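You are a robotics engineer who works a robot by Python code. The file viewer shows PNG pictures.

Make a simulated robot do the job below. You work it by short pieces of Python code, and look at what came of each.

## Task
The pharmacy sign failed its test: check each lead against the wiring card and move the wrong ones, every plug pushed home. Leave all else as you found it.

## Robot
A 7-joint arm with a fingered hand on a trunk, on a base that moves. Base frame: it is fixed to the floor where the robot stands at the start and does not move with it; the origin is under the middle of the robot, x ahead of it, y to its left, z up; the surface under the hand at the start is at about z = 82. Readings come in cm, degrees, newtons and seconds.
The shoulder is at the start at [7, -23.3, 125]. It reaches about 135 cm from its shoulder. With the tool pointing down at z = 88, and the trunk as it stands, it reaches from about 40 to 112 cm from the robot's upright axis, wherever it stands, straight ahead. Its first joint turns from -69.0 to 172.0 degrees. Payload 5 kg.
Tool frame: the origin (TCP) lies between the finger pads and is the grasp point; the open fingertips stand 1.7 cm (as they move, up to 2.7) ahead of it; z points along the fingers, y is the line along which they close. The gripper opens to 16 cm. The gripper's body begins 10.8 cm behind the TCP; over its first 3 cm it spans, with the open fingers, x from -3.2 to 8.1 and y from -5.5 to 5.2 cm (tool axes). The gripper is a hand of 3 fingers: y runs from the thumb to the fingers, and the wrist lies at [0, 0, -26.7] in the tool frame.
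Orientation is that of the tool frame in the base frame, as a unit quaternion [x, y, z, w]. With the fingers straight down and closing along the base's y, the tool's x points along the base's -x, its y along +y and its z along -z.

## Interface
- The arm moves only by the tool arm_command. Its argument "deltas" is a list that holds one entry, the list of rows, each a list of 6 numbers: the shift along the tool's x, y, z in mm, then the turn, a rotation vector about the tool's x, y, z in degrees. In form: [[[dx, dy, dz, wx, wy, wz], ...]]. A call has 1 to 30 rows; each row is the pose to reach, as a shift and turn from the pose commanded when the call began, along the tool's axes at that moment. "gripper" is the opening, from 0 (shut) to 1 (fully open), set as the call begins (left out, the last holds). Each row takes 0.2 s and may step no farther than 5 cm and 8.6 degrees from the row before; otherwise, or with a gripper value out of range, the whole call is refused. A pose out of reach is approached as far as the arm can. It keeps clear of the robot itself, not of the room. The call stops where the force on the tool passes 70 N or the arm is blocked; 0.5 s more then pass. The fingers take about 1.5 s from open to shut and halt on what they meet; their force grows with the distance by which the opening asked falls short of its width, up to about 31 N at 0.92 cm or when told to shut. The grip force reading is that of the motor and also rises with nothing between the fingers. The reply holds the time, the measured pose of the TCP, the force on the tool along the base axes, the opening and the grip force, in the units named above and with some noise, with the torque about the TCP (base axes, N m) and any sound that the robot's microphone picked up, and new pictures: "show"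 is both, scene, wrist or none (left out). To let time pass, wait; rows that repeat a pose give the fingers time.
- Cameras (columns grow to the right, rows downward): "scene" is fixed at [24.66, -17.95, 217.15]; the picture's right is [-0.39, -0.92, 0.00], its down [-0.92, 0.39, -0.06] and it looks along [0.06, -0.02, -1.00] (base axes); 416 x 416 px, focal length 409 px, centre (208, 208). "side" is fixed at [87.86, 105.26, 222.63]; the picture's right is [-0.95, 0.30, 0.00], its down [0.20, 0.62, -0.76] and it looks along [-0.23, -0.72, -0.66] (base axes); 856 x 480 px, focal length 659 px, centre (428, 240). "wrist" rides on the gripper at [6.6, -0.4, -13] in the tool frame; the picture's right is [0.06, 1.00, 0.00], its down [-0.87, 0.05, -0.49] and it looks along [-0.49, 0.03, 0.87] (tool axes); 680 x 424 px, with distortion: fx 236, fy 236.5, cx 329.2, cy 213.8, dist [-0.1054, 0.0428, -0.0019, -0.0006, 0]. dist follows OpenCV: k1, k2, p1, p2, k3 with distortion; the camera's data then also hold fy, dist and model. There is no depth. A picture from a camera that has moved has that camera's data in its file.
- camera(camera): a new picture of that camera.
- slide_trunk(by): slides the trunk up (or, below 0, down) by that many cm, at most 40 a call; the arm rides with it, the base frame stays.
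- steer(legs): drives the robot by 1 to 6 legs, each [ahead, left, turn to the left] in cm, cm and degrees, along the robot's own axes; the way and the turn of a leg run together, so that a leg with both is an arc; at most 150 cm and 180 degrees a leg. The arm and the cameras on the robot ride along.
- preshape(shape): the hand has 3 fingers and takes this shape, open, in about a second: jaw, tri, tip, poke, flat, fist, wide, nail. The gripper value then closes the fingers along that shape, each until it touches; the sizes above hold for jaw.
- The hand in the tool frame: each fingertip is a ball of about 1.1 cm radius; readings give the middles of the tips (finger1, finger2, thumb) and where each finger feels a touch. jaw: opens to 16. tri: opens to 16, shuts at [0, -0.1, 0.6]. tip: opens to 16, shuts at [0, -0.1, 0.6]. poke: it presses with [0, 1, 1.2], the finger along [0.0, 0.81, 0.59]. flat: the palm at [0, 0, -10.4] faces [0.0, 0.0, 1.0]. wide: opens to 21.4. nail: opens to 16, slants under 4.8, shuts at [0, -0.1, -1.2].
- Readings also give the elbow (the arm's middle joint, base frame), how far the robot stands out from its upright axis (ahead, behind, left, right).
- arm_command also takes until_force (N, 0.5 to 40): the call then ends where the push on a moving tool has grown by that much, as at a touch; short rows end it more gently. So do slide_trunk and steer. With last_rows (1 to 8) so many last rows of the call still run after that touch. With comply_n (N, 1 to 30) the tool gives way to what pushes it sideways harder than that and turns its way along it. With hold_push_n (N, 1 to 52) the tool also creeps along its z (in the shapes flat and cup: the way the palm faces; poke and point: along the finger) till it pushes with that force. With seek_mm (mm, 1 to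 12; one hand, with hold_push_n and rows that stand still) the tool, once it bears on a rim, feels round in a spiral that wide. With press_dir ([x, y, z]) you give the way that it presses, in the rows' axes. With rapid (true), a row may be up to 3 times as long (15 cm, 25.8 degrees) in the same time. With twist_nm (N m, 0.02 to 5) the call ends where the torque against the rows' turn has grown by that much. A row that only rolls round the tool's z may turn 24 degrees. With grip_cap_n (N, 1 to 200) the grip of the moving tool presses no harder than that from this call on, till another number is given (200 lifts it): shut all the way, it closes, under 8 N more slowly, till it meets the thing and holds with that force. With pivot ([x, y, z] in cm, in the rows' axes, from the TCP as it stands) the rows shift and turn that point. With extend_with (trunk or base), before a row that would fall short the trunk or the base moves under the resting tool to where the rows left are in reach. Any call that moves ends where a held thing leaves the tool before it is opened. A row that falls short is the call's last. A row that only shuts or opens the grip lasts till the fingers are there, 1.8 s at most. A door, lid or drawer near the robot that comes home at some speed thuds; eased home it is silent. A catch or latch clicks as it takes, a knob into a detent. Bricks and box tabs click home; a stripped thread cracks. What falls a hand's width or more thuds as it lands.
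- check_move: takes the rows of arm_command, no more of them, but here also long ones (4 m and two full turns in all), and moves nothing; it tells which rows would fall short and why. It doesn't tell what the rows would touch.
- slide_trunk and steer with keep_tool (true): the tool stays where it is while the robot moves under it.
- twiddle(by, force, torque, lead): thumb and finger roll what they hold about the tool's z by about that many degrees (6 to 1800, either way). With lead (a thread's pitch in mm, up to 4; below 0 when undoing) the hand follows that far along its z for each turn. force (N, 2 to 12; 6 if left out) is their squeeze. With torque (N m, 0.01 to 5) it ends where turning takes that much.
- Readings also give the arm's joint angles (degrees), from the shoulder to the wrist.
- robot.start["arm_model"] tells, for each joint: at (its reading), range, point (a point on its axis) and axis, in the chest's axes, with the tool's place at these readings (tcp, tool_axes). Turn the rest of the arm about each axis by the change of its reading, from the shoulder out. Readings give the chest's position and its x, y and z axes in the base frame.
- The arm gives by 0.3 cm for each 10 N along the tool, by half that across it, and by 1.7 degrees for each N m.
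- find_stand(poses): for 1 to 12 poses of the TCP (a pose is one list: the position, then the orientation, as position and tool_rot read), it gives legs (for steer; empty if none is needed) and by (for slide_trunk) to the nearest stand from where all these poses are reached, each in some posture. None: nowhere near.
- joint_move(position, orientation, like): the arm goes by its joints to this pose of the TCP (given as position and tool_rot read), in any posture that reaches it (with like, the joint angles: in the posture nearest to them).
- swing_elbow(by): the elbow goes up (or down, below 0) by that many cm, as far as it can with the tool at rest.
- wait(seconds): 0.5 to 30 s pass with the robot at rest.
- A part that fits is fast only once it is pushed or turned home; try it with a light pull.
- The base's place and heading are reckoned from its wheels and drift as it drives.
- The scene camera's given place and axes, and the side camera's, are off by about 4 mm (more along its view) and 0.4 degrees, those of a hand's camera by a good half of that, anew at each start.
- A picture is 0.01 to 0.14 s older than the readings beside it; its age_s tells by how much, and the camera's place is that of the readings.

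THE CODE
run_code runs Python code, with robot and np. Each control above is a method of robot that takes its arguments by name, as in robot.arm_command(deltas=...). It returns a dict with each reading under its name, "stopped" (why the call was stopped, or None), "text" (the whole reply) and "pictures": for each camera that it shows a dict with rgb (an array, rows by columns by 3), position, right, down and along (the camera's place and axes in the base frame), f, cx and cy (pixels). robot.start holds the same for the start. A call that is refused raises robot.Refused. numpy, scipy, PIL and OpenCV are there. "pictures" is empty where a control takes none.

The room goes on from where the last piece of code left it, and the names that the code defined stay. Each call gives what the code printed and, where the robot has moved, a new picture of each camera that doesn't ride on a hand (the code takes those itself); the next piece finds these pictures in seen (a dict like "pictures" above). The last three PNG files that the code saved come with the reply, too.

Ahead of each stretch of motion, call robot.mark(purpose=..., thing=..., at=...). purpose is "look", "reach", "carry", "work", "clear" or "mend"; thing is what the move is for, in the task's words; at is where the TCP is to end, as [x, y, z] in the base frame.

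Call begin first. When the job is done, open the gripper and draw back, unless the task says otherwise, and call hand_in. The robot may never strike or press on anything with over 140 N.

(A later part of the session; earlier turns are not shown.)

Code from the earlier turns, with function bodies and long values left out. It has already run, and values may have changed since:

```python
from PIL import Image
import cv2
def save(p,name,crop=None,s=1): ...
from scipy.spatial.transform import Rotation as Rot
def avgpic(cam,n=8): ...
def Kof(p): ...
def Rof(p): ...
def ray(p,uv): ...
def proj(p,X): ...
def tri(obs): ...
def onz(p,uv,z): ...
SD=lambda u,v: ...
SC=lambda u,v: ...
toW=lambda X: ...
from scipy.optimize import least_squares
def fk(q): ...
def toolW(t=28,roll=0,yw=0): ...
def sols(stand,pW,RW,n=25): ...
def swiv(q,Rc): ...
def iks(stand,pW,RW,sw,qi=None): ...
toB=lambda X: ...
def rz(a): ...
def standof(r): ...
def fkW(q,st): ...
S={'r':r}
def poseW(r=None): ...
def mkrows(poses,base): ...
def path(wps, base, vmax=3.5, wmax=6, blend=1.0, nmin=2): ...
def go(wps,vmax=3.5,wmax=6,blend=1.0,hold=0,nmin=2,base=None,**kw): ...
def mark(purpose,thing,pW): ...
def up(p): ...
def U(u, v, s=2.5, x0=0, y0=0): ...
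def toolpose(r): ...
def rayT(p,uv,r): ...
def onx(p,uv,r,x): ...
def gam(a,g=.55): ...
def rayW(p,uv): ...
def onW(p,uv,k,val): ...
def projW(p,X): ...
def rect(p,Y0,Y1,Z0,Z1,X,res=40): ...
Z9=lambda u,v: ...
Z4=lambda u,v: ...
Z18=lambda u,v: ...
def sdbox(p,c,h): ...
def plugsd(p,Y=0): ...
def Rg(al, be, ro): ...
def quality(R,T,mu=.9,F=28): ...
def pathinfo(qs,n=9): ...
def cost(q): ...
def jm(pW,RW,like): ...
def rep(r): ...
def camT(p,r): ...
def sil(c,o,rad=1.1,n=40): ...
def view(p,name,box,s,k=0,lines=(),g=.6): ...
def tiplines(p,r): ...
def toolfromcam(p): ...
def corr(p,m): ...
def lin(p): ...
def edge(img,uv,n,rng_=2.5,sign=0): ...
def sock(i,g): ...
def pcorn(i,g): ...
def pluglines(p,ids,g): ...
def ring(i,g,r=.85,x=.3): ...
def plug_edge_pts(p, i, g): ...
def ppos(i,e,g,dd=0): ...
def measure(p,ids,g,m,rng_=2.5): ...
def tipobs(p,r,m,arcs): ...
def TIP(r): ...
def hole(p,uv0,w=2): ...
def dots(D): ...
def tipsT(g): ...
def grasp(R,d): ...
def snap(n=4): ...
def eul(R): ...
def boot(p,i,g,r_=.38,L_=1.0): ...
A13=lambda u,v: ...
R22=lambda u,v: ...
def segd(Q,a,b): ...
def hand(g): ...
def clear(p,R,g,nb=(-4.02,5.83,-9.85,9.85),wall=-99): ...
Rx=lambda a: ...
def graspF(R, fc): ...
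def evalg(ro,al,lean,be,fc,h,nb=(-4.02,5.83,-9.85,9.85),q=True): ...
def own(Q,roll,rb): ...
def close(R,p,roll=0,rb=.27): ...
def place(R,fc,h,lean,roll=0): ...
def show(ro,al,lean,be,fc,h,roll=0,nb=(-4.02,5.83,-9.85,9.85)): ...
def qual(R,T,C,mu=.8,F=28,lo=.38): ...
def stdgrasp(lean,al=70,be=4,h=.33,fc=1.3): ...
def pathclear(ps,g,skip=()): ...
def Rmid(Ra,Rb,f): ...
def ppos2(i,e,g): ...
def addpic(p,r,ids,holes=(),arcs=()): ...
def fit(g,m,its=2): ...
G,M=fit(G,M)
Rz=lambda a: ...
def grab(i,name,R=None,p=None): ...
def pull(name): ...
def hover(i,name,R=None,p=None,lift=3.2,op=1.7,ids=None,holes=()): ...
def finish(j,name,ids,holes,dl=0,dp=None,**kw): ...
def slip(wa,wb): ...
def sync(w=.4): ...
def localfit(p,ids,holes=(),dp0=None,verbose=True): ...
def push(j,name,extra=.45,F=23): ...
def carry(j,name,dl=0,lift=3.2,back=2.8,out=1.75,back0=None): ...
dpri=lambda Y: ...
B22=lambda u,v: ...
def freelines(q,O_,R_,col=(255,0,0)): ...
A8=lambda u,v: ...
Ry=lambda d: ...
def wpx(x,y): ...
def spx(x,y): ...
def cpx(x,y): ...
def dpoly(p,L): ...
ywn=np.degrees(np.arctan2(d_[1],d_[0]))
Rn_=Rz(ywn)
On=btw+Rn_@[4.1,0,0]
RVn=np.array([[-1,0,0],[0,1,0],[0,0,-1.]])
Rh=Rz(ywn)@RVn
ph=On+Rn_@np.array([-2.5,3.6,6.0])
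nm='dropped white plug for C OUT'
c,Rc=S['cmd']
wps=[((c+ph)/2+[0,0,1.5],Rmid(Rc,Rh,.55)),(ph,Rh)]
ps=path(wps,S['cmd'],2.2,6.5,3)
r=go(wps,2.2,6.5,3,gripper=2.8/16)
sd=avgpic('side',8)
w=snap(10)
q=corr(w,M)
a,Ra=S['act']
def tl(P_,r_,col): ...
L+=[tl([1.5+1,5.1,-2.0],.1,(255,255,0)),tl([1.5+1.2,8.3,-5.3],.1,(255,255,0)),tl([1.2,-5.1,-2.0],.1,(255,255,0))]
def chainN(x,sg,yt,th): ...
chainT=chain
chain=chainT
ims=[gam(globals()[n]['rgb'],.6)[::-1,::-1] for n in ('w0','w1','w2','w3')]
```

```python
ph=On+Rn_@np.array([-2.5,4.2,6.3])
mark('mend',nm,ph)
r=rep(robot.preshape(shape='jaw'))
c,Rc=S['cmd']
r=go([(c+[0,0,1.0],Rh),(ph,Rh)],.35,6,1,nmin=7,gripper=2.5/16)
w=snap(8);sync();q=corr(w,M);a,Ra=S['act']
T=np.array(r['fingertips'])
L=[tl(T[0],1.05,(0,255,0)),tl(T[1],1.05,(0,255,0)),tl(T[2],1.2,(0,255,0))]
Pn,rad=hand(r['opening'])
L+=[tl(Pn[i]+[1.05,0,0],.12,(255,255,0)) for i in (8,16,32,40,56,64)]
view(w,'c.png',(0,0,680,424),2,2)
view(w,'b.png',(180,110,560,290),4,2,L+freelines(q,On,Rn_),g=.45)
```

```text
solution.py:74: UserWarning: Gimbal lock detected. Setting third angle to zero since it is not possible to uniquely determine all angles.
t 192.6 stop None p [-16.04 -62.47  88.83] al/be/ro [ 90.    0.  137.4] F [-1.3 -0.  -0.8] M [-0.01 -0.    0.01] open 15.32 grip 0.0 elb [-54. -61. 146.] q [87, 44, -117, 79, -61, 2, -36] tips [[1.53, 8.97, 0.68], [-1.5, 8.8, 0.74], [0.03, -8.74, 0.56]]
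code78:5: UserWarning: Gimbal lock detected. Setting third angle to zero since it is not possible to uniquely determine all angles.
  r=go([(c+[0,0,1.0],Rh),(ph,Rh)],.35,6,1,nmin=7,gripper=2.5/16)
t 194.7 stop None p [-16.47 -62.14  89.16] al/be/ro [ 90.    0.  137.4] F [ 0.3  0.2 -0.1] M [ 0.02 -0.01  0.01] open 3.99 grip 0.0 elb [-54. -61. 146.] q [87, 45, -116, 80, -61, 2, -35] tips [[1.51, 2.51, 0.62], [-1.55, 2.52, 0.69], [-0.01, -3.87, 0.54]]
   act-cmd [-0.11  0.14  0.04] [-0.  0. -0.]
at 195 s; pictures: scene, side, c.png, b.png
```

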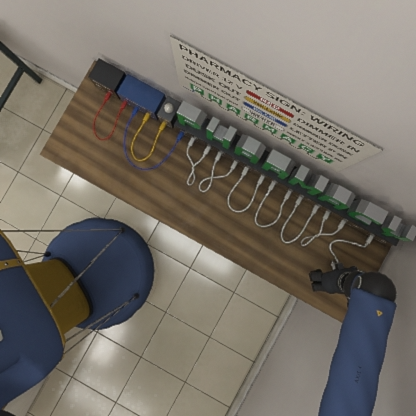

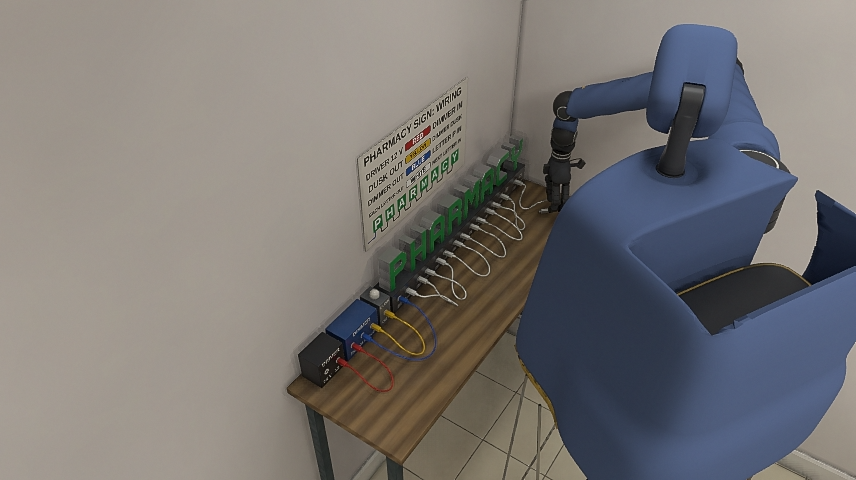

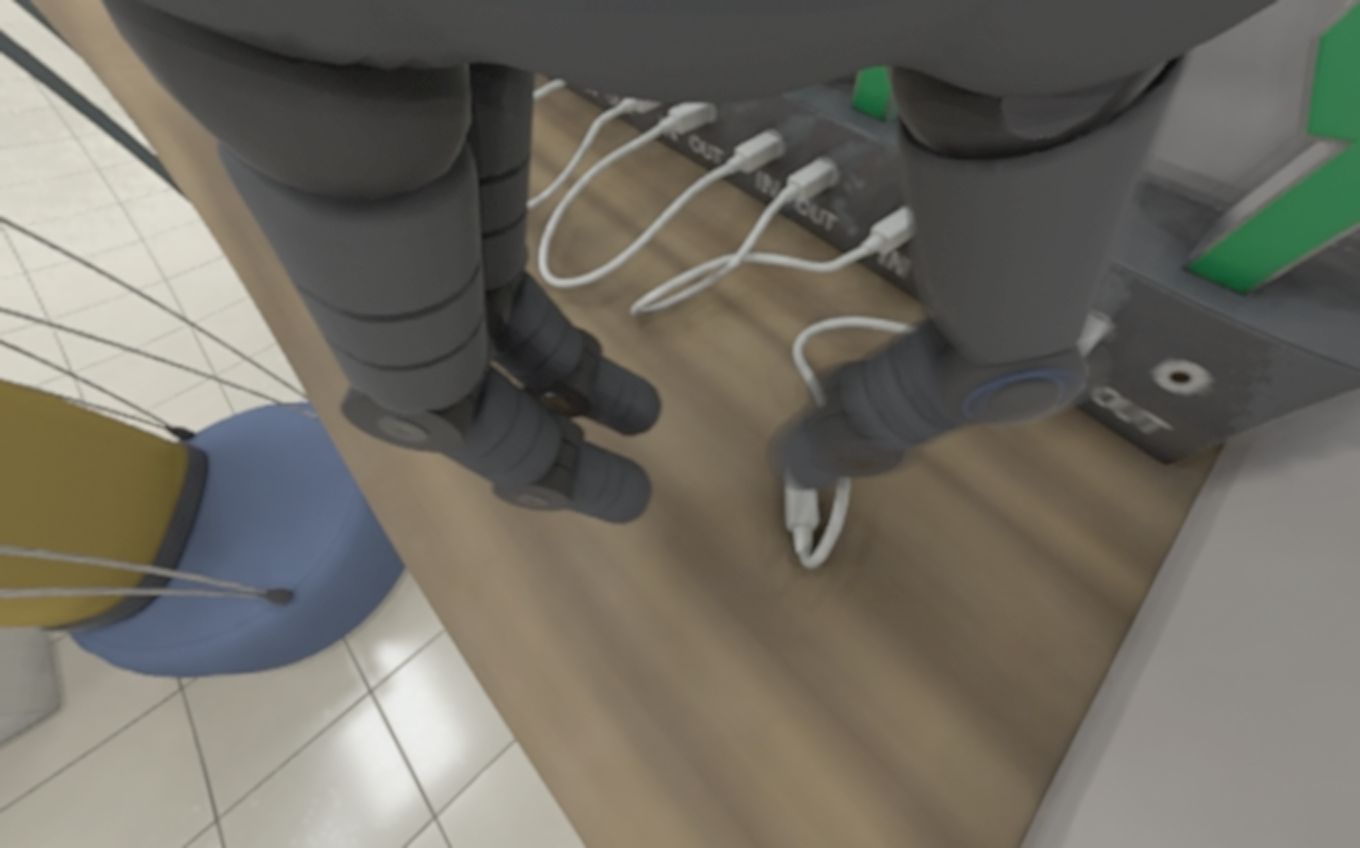

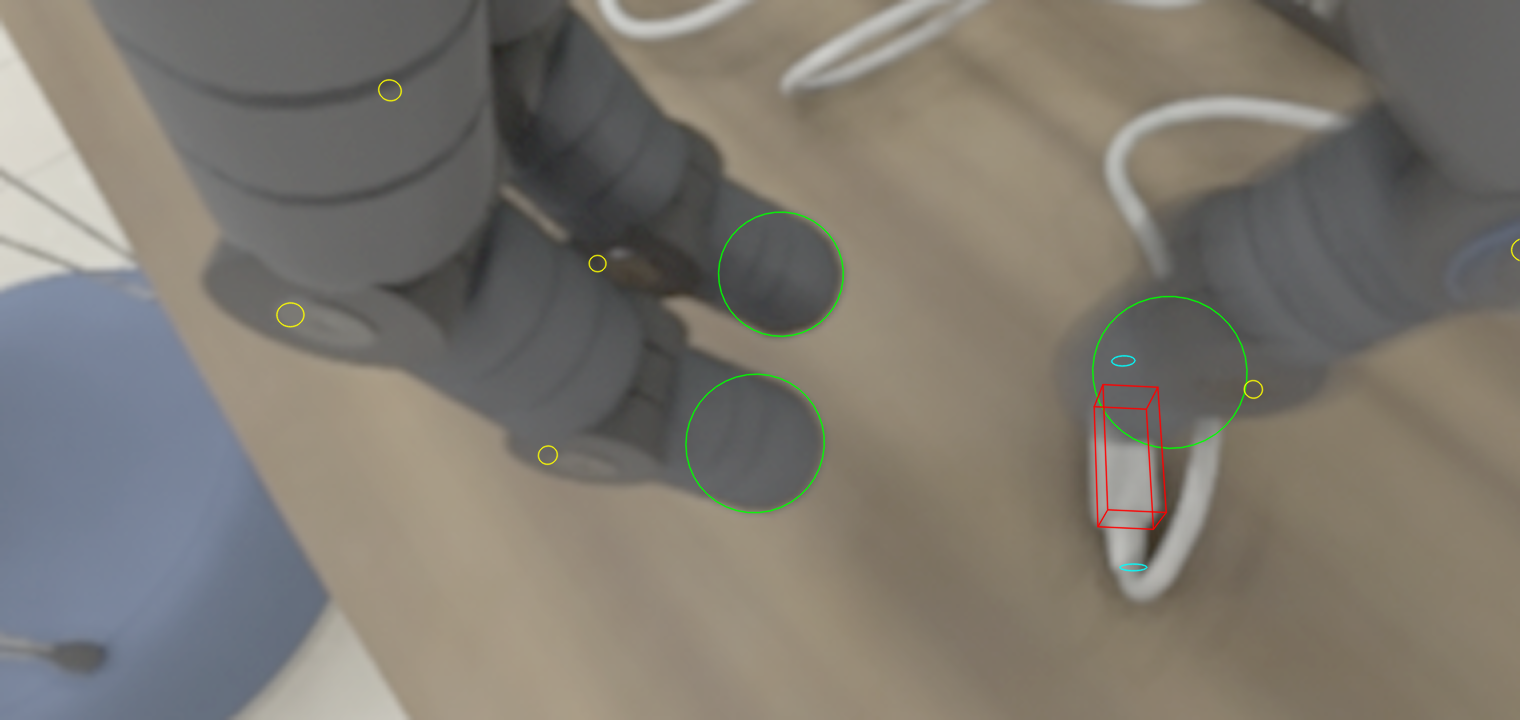

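```python
import warnings;warnings.filterwarnings('ignore')
PF=lambda v:On+Rn_@np.array(v,float)
wps=[(PF([-2.4,3.7,4.5]),Rh),(PF([-2.4,1.3,3.9]),Rh),(PF([-2.4,-.3,3.3]),Rh),(PF([-2.4,-1.4,2.8]),Rh)]
mark('mend',nm,wps[-1][0])
r=go(wps,1.0,6,1.2)
print([l for l in r['text'].split('\n') if l.startswith('touch')])
w=snap(8);sync();q=corr(w,M);a,Ra=S['act']
view(w,'c.png',(0,0,680,424),2,2)
view(w,'b.png',(220,110,420,260),6,2,freelines(q,On,Rn_),g=.6)
sd=avgpic('side',8);view(sd,'a.png',(490,150,590,240),10,0)
```

```text
t 197.3 stop None p [-12.43 -66.18  85.61] al/be/ro [ 89.9 137.1 -85.5] F [ 0.9 -0.7 -0.4] M [0.01 0.   0.02] open 2.64 grip 0.0 elb [-50. -59. 143.] q [84, 39, -117, 67, -60, 6, -41] tips [[1.48, 2.32, 0.58], [-1.45, 2.32, 0.58], [-0.01, -2.55, 0.51]]
[]
   act-cmd [-0.08 -0.01 -0.02] [-0.   0.2  0. ]
at 197 s; pictures: scene, side, c.png, b.png, a.png
```

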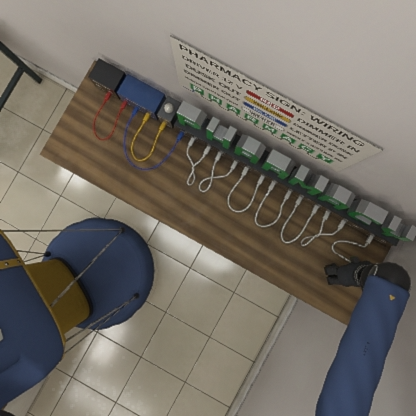

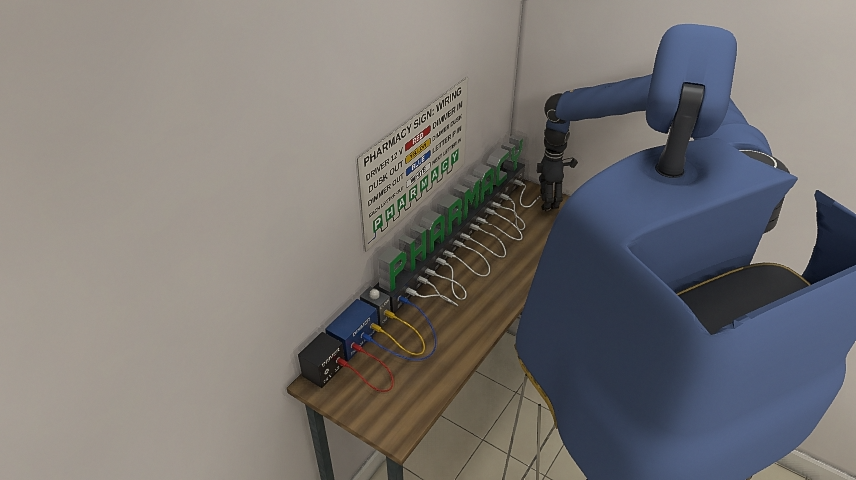

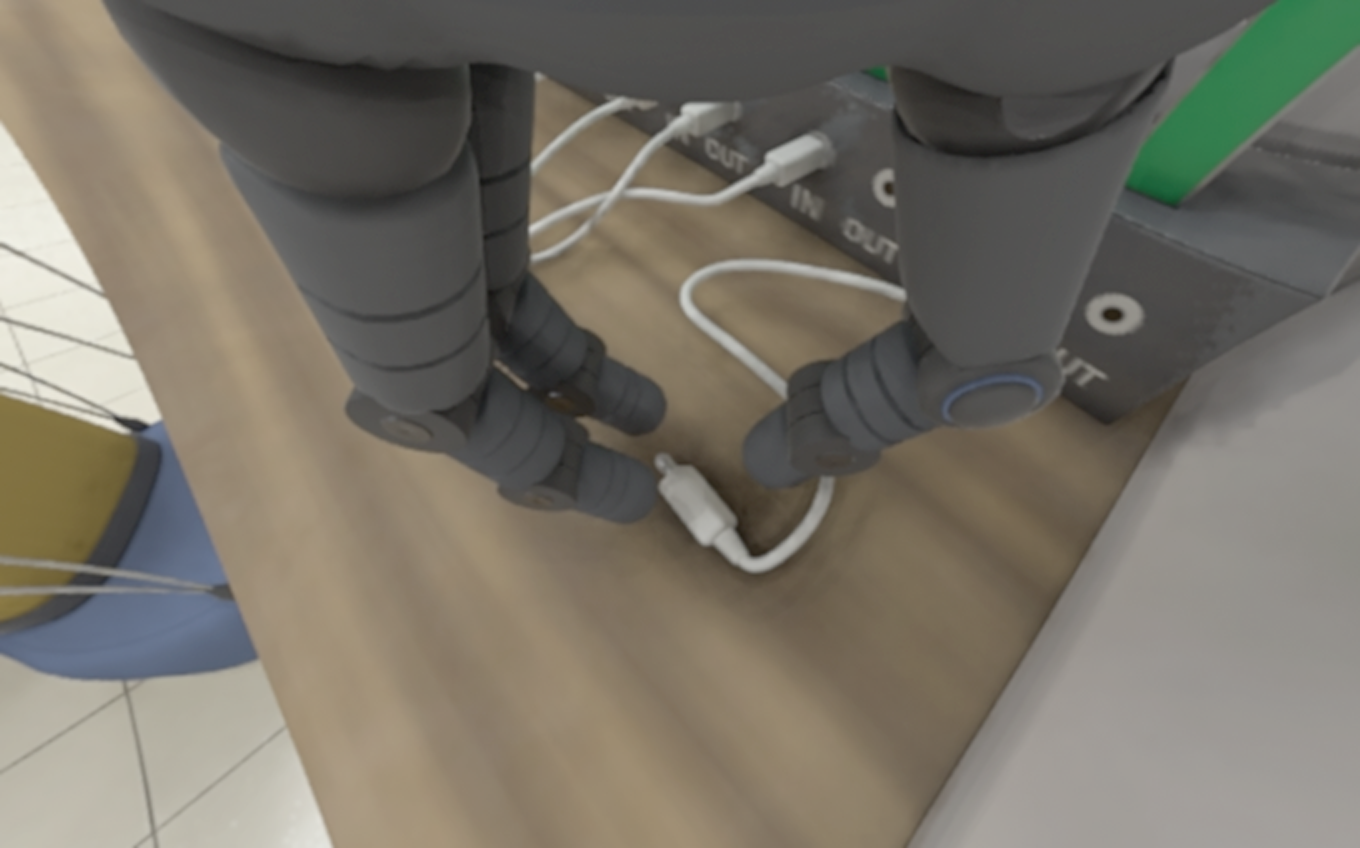

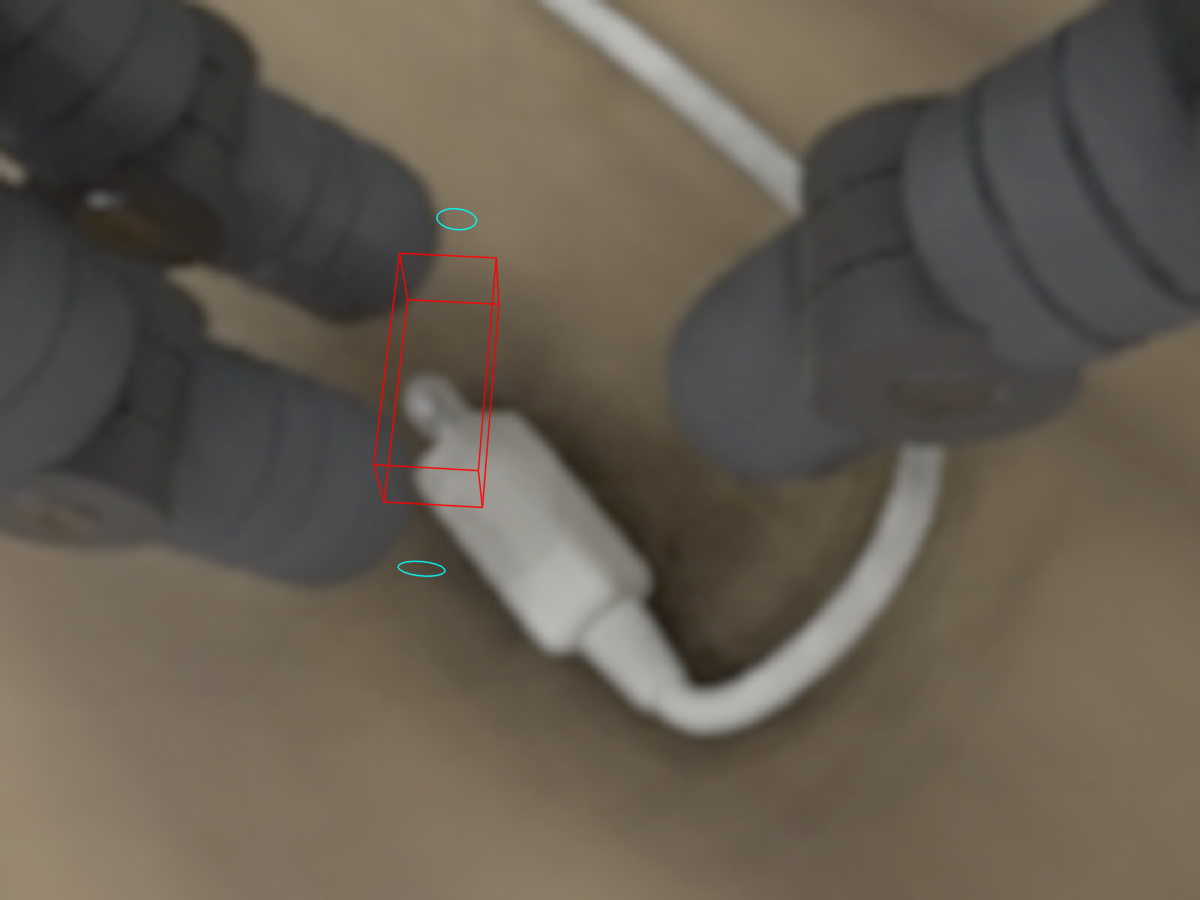

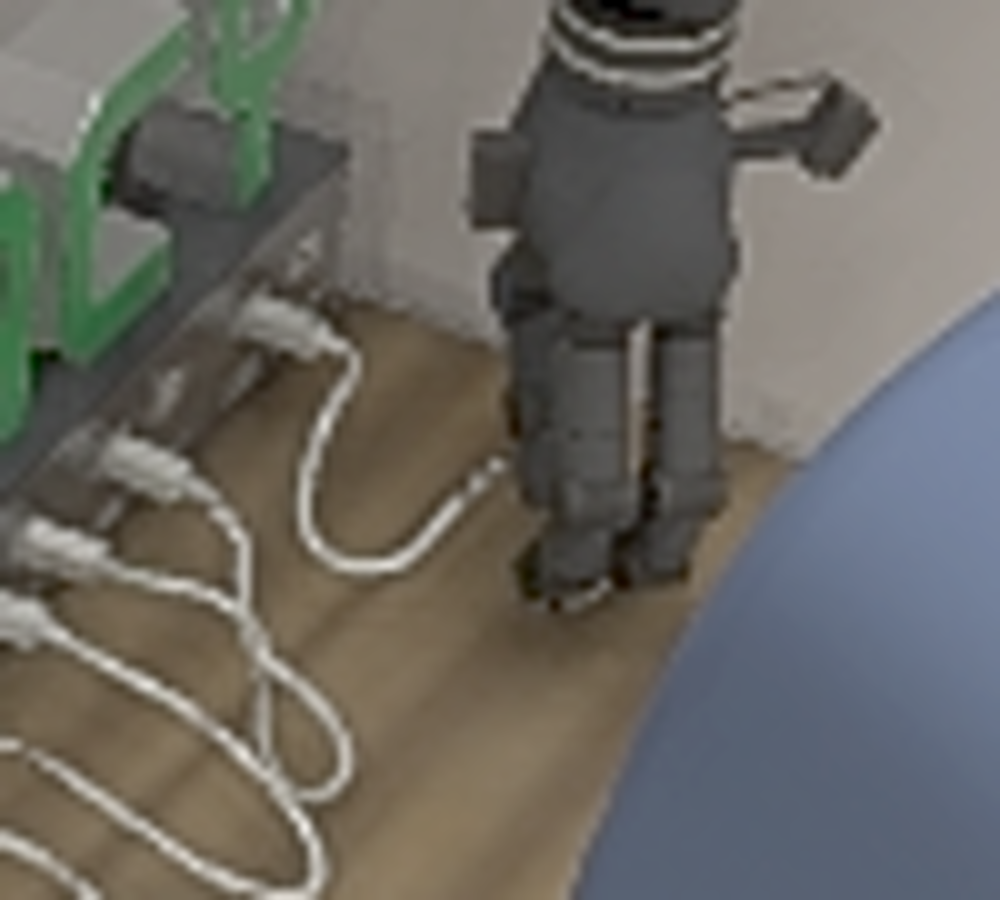

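```python
w=snap(14);q=corr(w,M)
view(w,'a.png',(285,125,365,205),13,2,g=.9)
def wp2(x,y): return np.array([420-(x+.5)/6-.5,260-(y+.5)/6-.5])
for z in (82.8,83.0,83.3):
    A=onW(q,wp2(420,388),2,z);B=onW(q,wp2(662,697),2,z);print(z,A.round(2),B.round(2),np.linalg.norm(A-B).round(2),np.degrees(np.arctan2(*(A-B)[[1,0]])))
sc=avgpic('scene',10);view(sc,'b.png',(315,230,385,300),14,0)
g_=w['rgb'].astype(np.float32).mean(2)[125:205,285:365];g_=cv2.resize(g_,None,fx=13,fy=13,interpolation=cv2.INTER_CUBIC)
lo,hi=np.percentile(g_,84),g_.max();Image.fromarray(np.rot90((np.clip((g_-lo)/(hi-lo),0,1)*255).astype(np.uint8),2)).save('c.png')
```

```text
82.8 [-13.15 -64.42  82.8 ] [-13.73 -69.08  82.8 ] 4.69 82.84950331573197
83.0 [-13.2 -64.5  83. ] [-13.78 -69.1   83.  ] 4.63 82.84950331573202
83.3 [-13.28 -64.62  83.3 ] [-13.84 -69.13  83.3 ] 4.55 82.84950331573198
at 197 s; pictures: a.png, b.png, c.png
```

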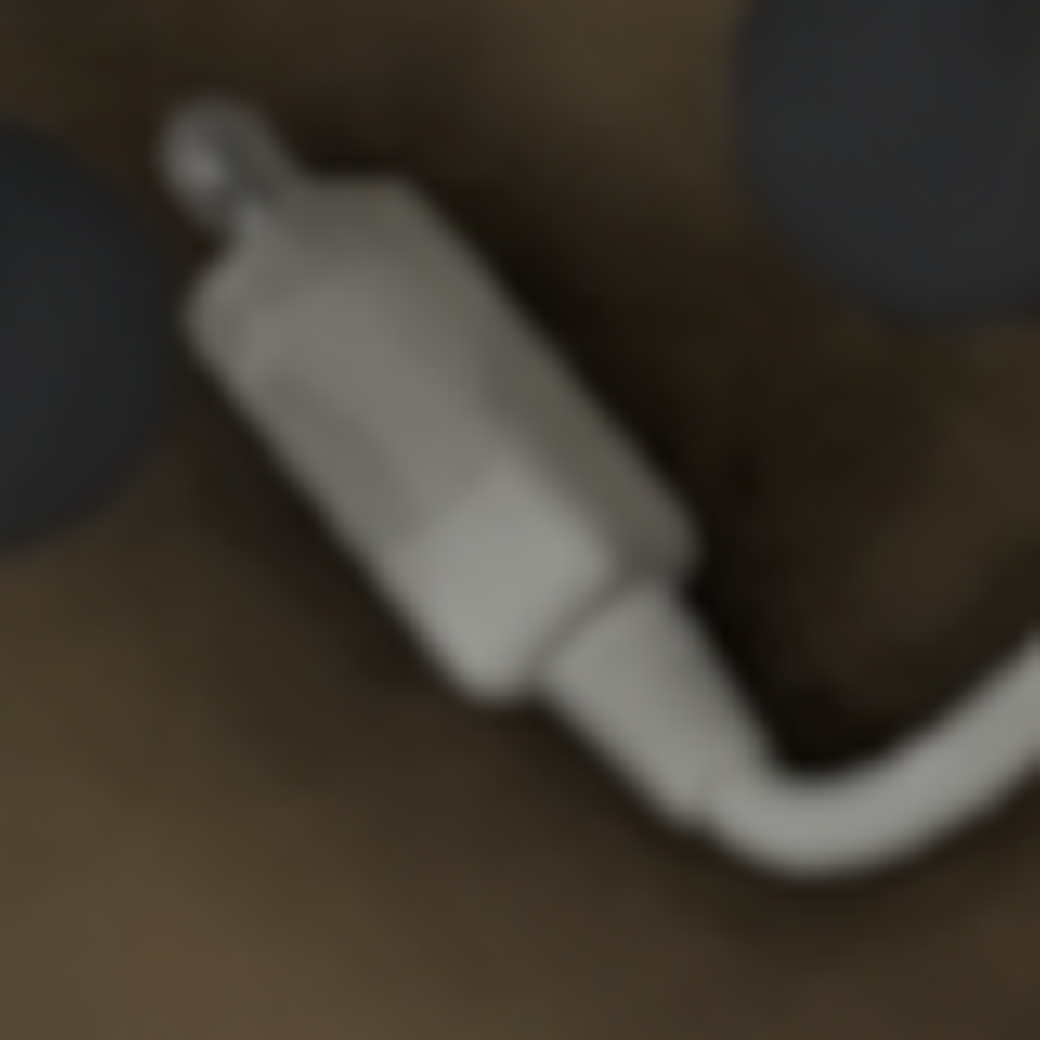

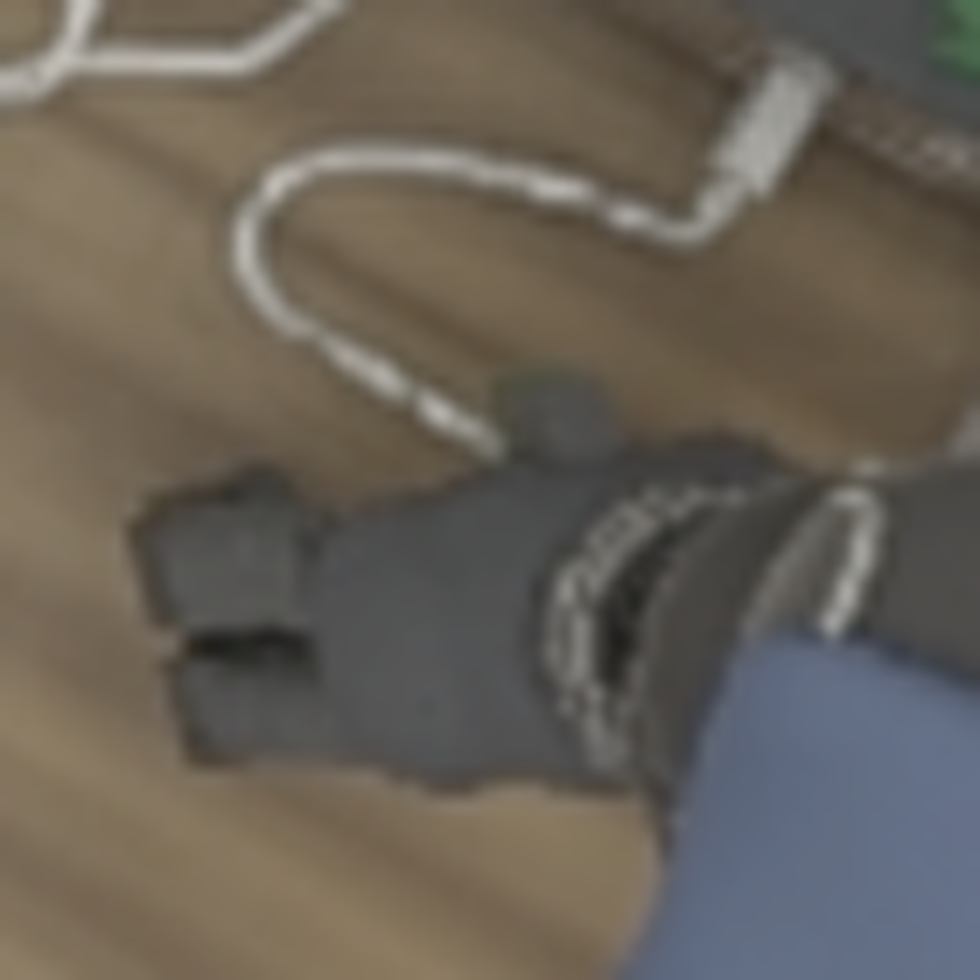

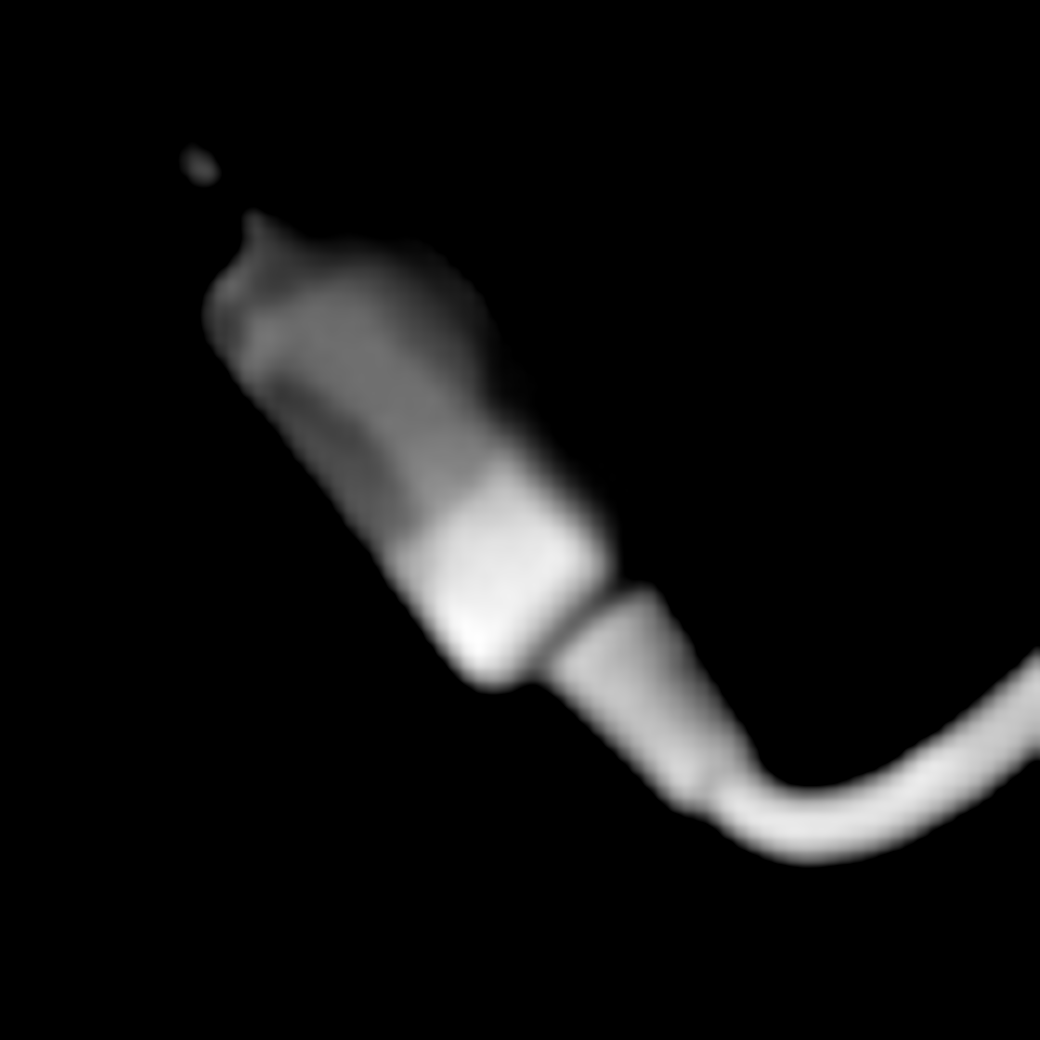

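```python
ywn=82.85;Rn_=Rz(ywn);On=np.array([-13.78,-69.1,82.85])+Rn_@[4.1,0,0]
Rr0=Rot.from_euler('xy',[1.2,-1.0],degrees=True).as_matrix()@Rz(5)@RVn
Tn=np.array([[1.5,2.3,.6],[-1.5,2.3,.6],[0,-2.5,.5]])
pG=np.array([-2.52,0,1.13])
print((Tn@Rr0.T+pG).round(2));print((np.array([[1.5,1.1,.6],[-1.5,1.35,.6],[0,-1.5,.5]])@Rr0.T+pG).round(2))
Rh=Rn_@Rr0;ph=PF(pG+[0,0,1.0])
c,Rc=S['cmd'];Rm=Rmid(Rc,Rh,.5);th0=c+Rc@Tn[2];th1=ph+Rh@Tn[2]
print(th0,th1)
wps=[((th0+th1)/2+[0,0,.3]-Rm@Tn[2],Rm),(ph,Rh)]
mark('mend',nm,ph)
r=go(wps,1.0,7,1.2)
print([l for l in r['text'].split('\n') if l.startswith('touch')])
w=snap(10);sync();q=corr(w,M);a,Ra=S['act']
view(w,'c.png',(0,0,680,424),2,2)
view(w,'b.png',(250,120,400,240),8,2,freelines(q,On,Rn_),g=.6)
view(w,'a.png',(250,120,400,240),8,2,g=.8)
```

```text
[[-4.2   2.17  0.55]
 [-1.22  2.43  0.6 ]
 [-2.29 -2.48  0.58]]
[[-4.1   0.98  0.52]
 [-1.13  1.49  0.59]
 [-2.38 -1.48  0.6 ]]
[-10.81131833 -67.87522958  85.16829849] [-11.0948381  -67.61517798  84.43183961]
t 199.7 stop None p [-13.38 -67.71  84.97] al/be/ro [  88.4  123.7 -144.2] F [0.2 0.1 0.7] M [ 0.01  0.02 -0.01] open 2.64 grip 0.0 elb [-48. -58. 145.] q [87, 38, -125, 66, -55, 13, -85] tips [[1.48, 2.32, 0.58], [-1.45, 2.32, 0.58], [-0.01, -2.55, 0.51]]
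[]
   act-cmd [-0.05 -0.01  0.12] [ 0.2 -0.1  0.3]
at 200 s; pictures: scene, side, c.png, b.png, a.png
```

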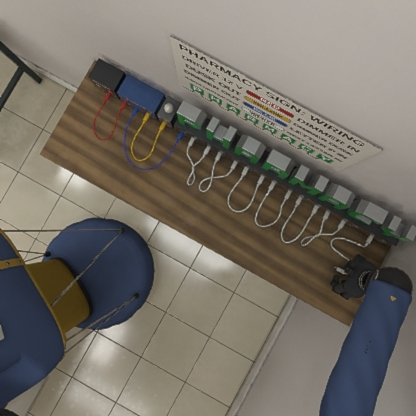

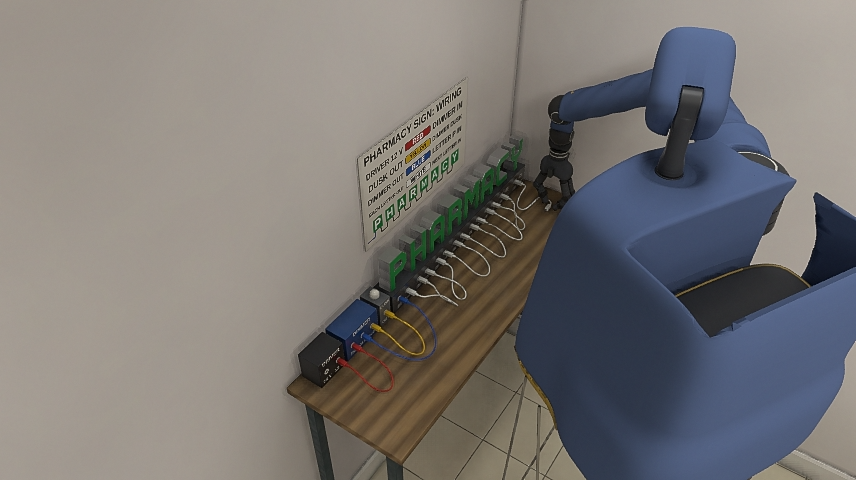

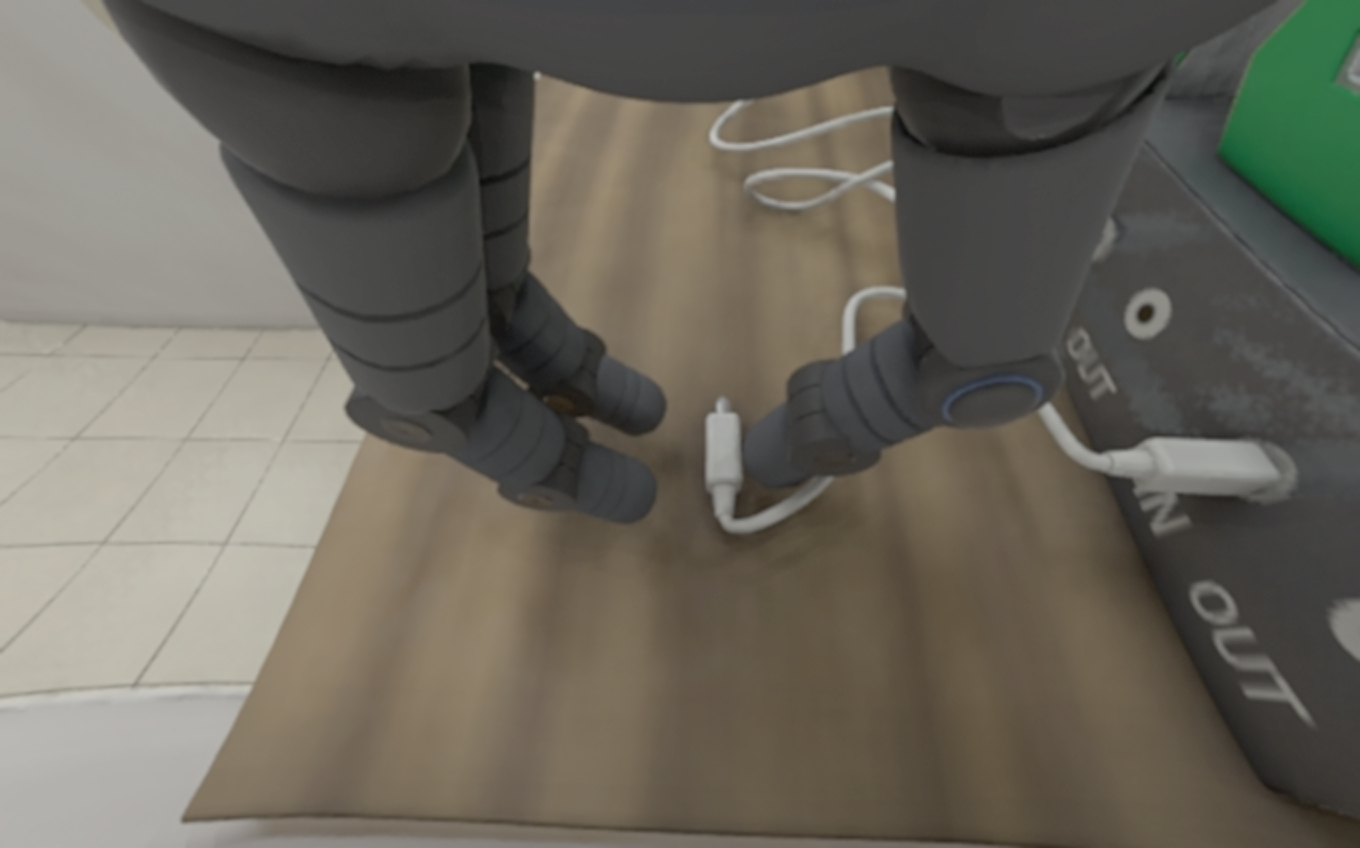

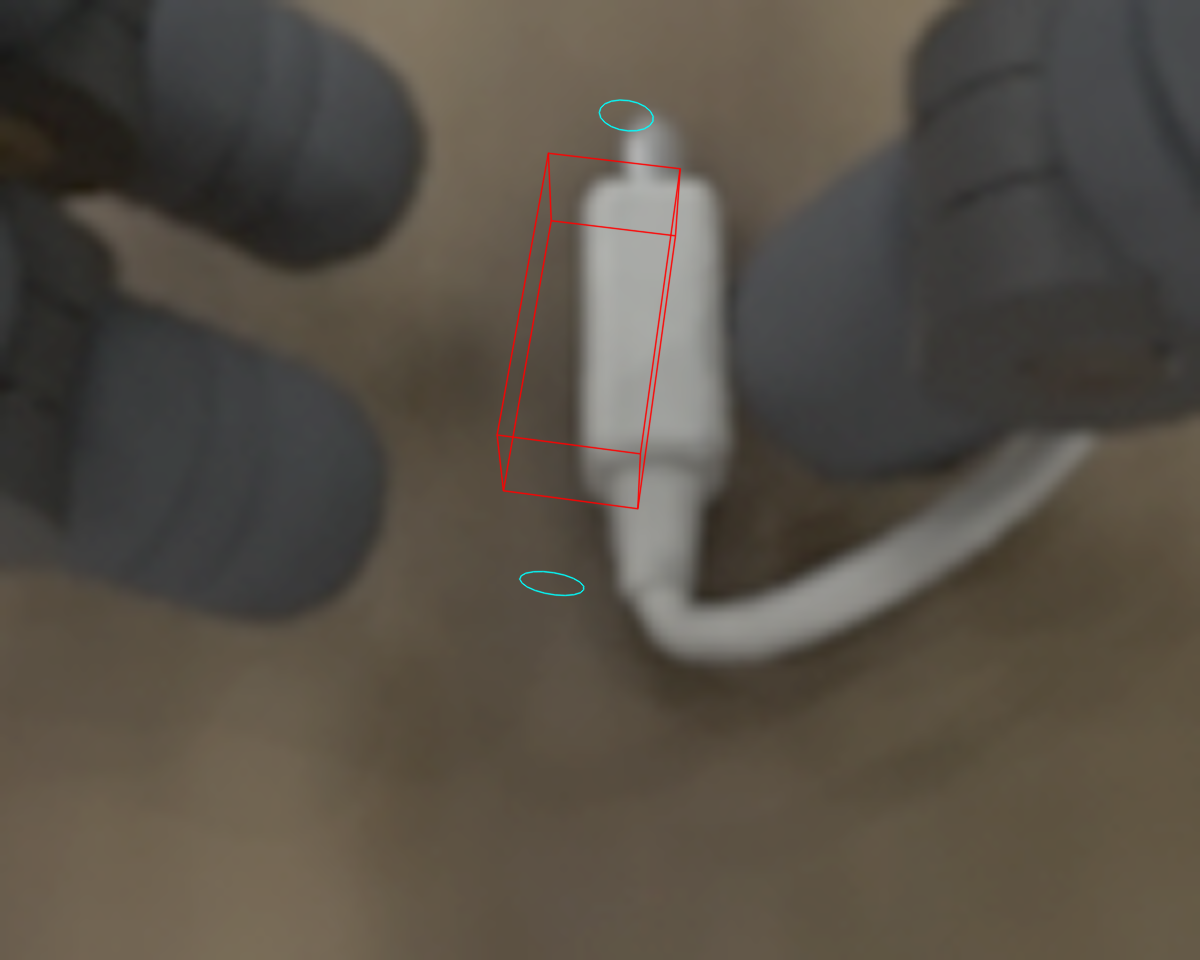

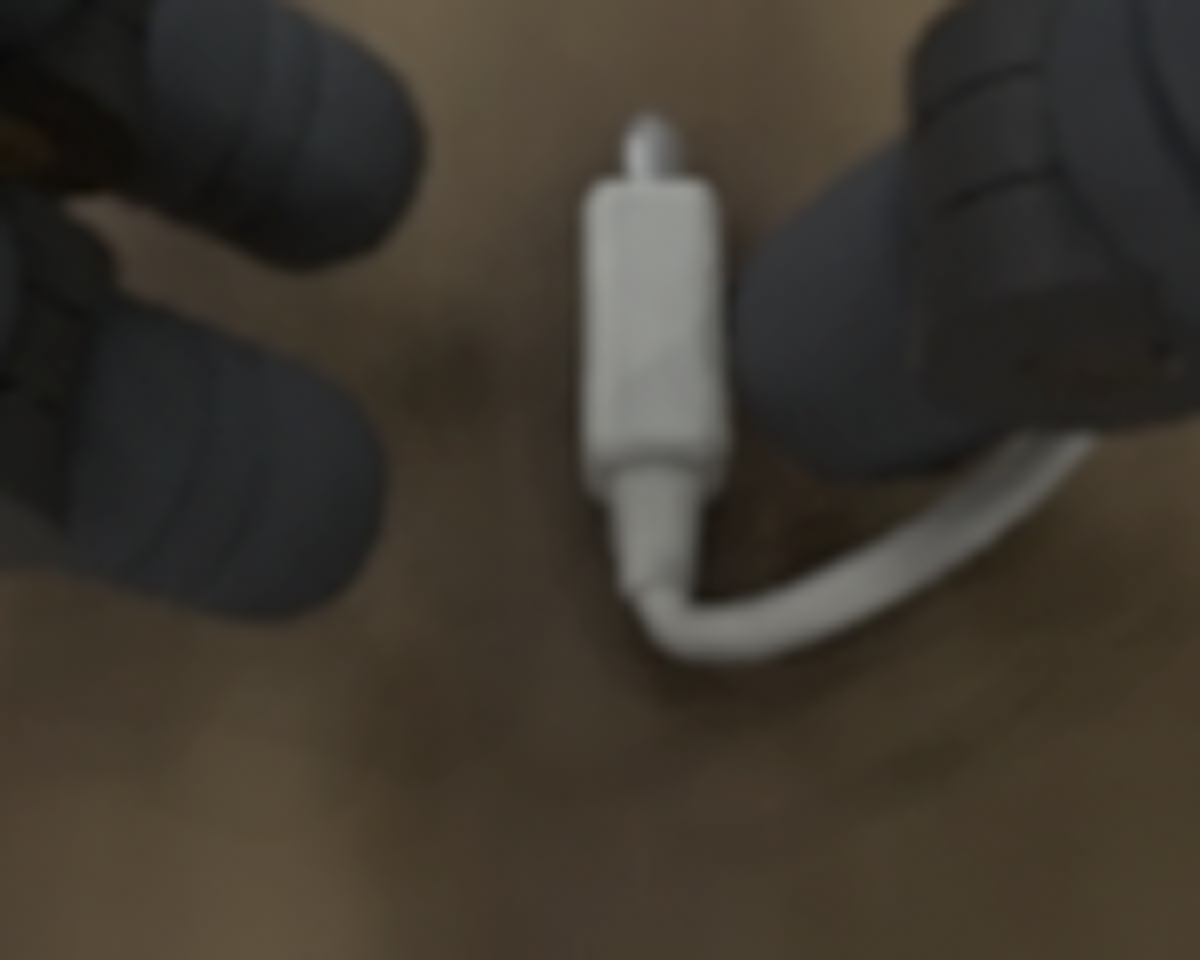

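```python
def wp3(x,y): return np.array([400-(x+.5)/8-.5,240-(y+.5)/8-.5])
def fitplug(q,obs,O0,y0,z=82.85):
    def f(v):
        O_=np.array([v[0],v[1],z]);return np.concatenate([projW(q,O_+Rz(v[2])@np.array(P_))[0]-uv for P_,uv in obs])
    s=least_squares(f,[O0[0],O0[1],y0]);print('res',s.fun.round(1));return np.array([s.x[0],s.x[1],z]),s.x[2]
obs=[([.55,0,0],wp3(651,122)),([-.33,0,.6],wp3(651,181)),([-3.08,0,.6],wp3(655,447)),([-4.1,0,0],wp3(657,590))]
On,ywn=fitplug(q,obs,On,ywn);Rn_=Rz(ywn);print(On,ywn)
Rh=Rn_@Rr0;ph=PF(pG)
c,Rc=S['cmd'];off=(c-S['act'][0])*[1,1,0]
print('cam',ph+Rh@[6.6,-.4,-13],'move',(ph-S['act'][0])@Rn_)
wps=[(ph+off+[0,0,.7],Rh),(ph+off+[0,0,-.15],Rh)]
mark('mend',nm,ph)
r=go(wps,.35,3,.4,gripper=2.0/16,until_force=3)
print([l for l in r['text'].split('\n') if l.startswith('touch')])
w=snap(10);sync();q=corr(w,M);a,Ra=S['act']
print(a.round(2),((np.array(r['fingertips'])@Ra.T+a-On)@Rn_).round(2))
view(w,'b.png',(250,120,400,240),8,2,freelines(q,On,Rn_),g=.6)
```

```text
res [ 0.2 -0.2 -0.2  1.5 -0.2 -0.5  0.2 -0.5]
[-12.96107405 -65.08272169  82.85      ] 90.66743299652788
cam [-11.60725141 -74.35308274  96.84064157] move [-0.06419924 -0.69883006 -1.1193973 ]
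t 201.8 stop stopped in row 7: the force on the tool changed by as much as was asked; the commanded pose now lies on the row's line, as far along as the tool got p [-12.81 -67.74  83.91] al/be/ro [  88.3  129.8 -145.6] F [ 1.   0.5 -0.1] M [ 0.   -0.01 -0.04] open 2.0 grip 0.0 elb [-48. -58. 144.] q [85, 37, -123, 63, -56, 13, -94] tips [[1.52, 2.07, 0.76], [-1.55, 1.95, 0.56], [0.04, -2.21, 0.53]]
   > touch: [-, -, [0.7, -2.53, 1.83]]
   > stopped in row 7: the force on the tool changed by as much as was asked; the commanded pose now lies on the row's line, as far along as the tool got
['touch: [-, -, [0.7, -2.53, 1.83]]']
[-12.92 -67.64  83.84] [[-4.22  1.94  0.22]
 [-1.16  2.06  0.49]
 [-2.41 -2.21  0.43]]
at 202 s; pictures: scene, side, b.png
```

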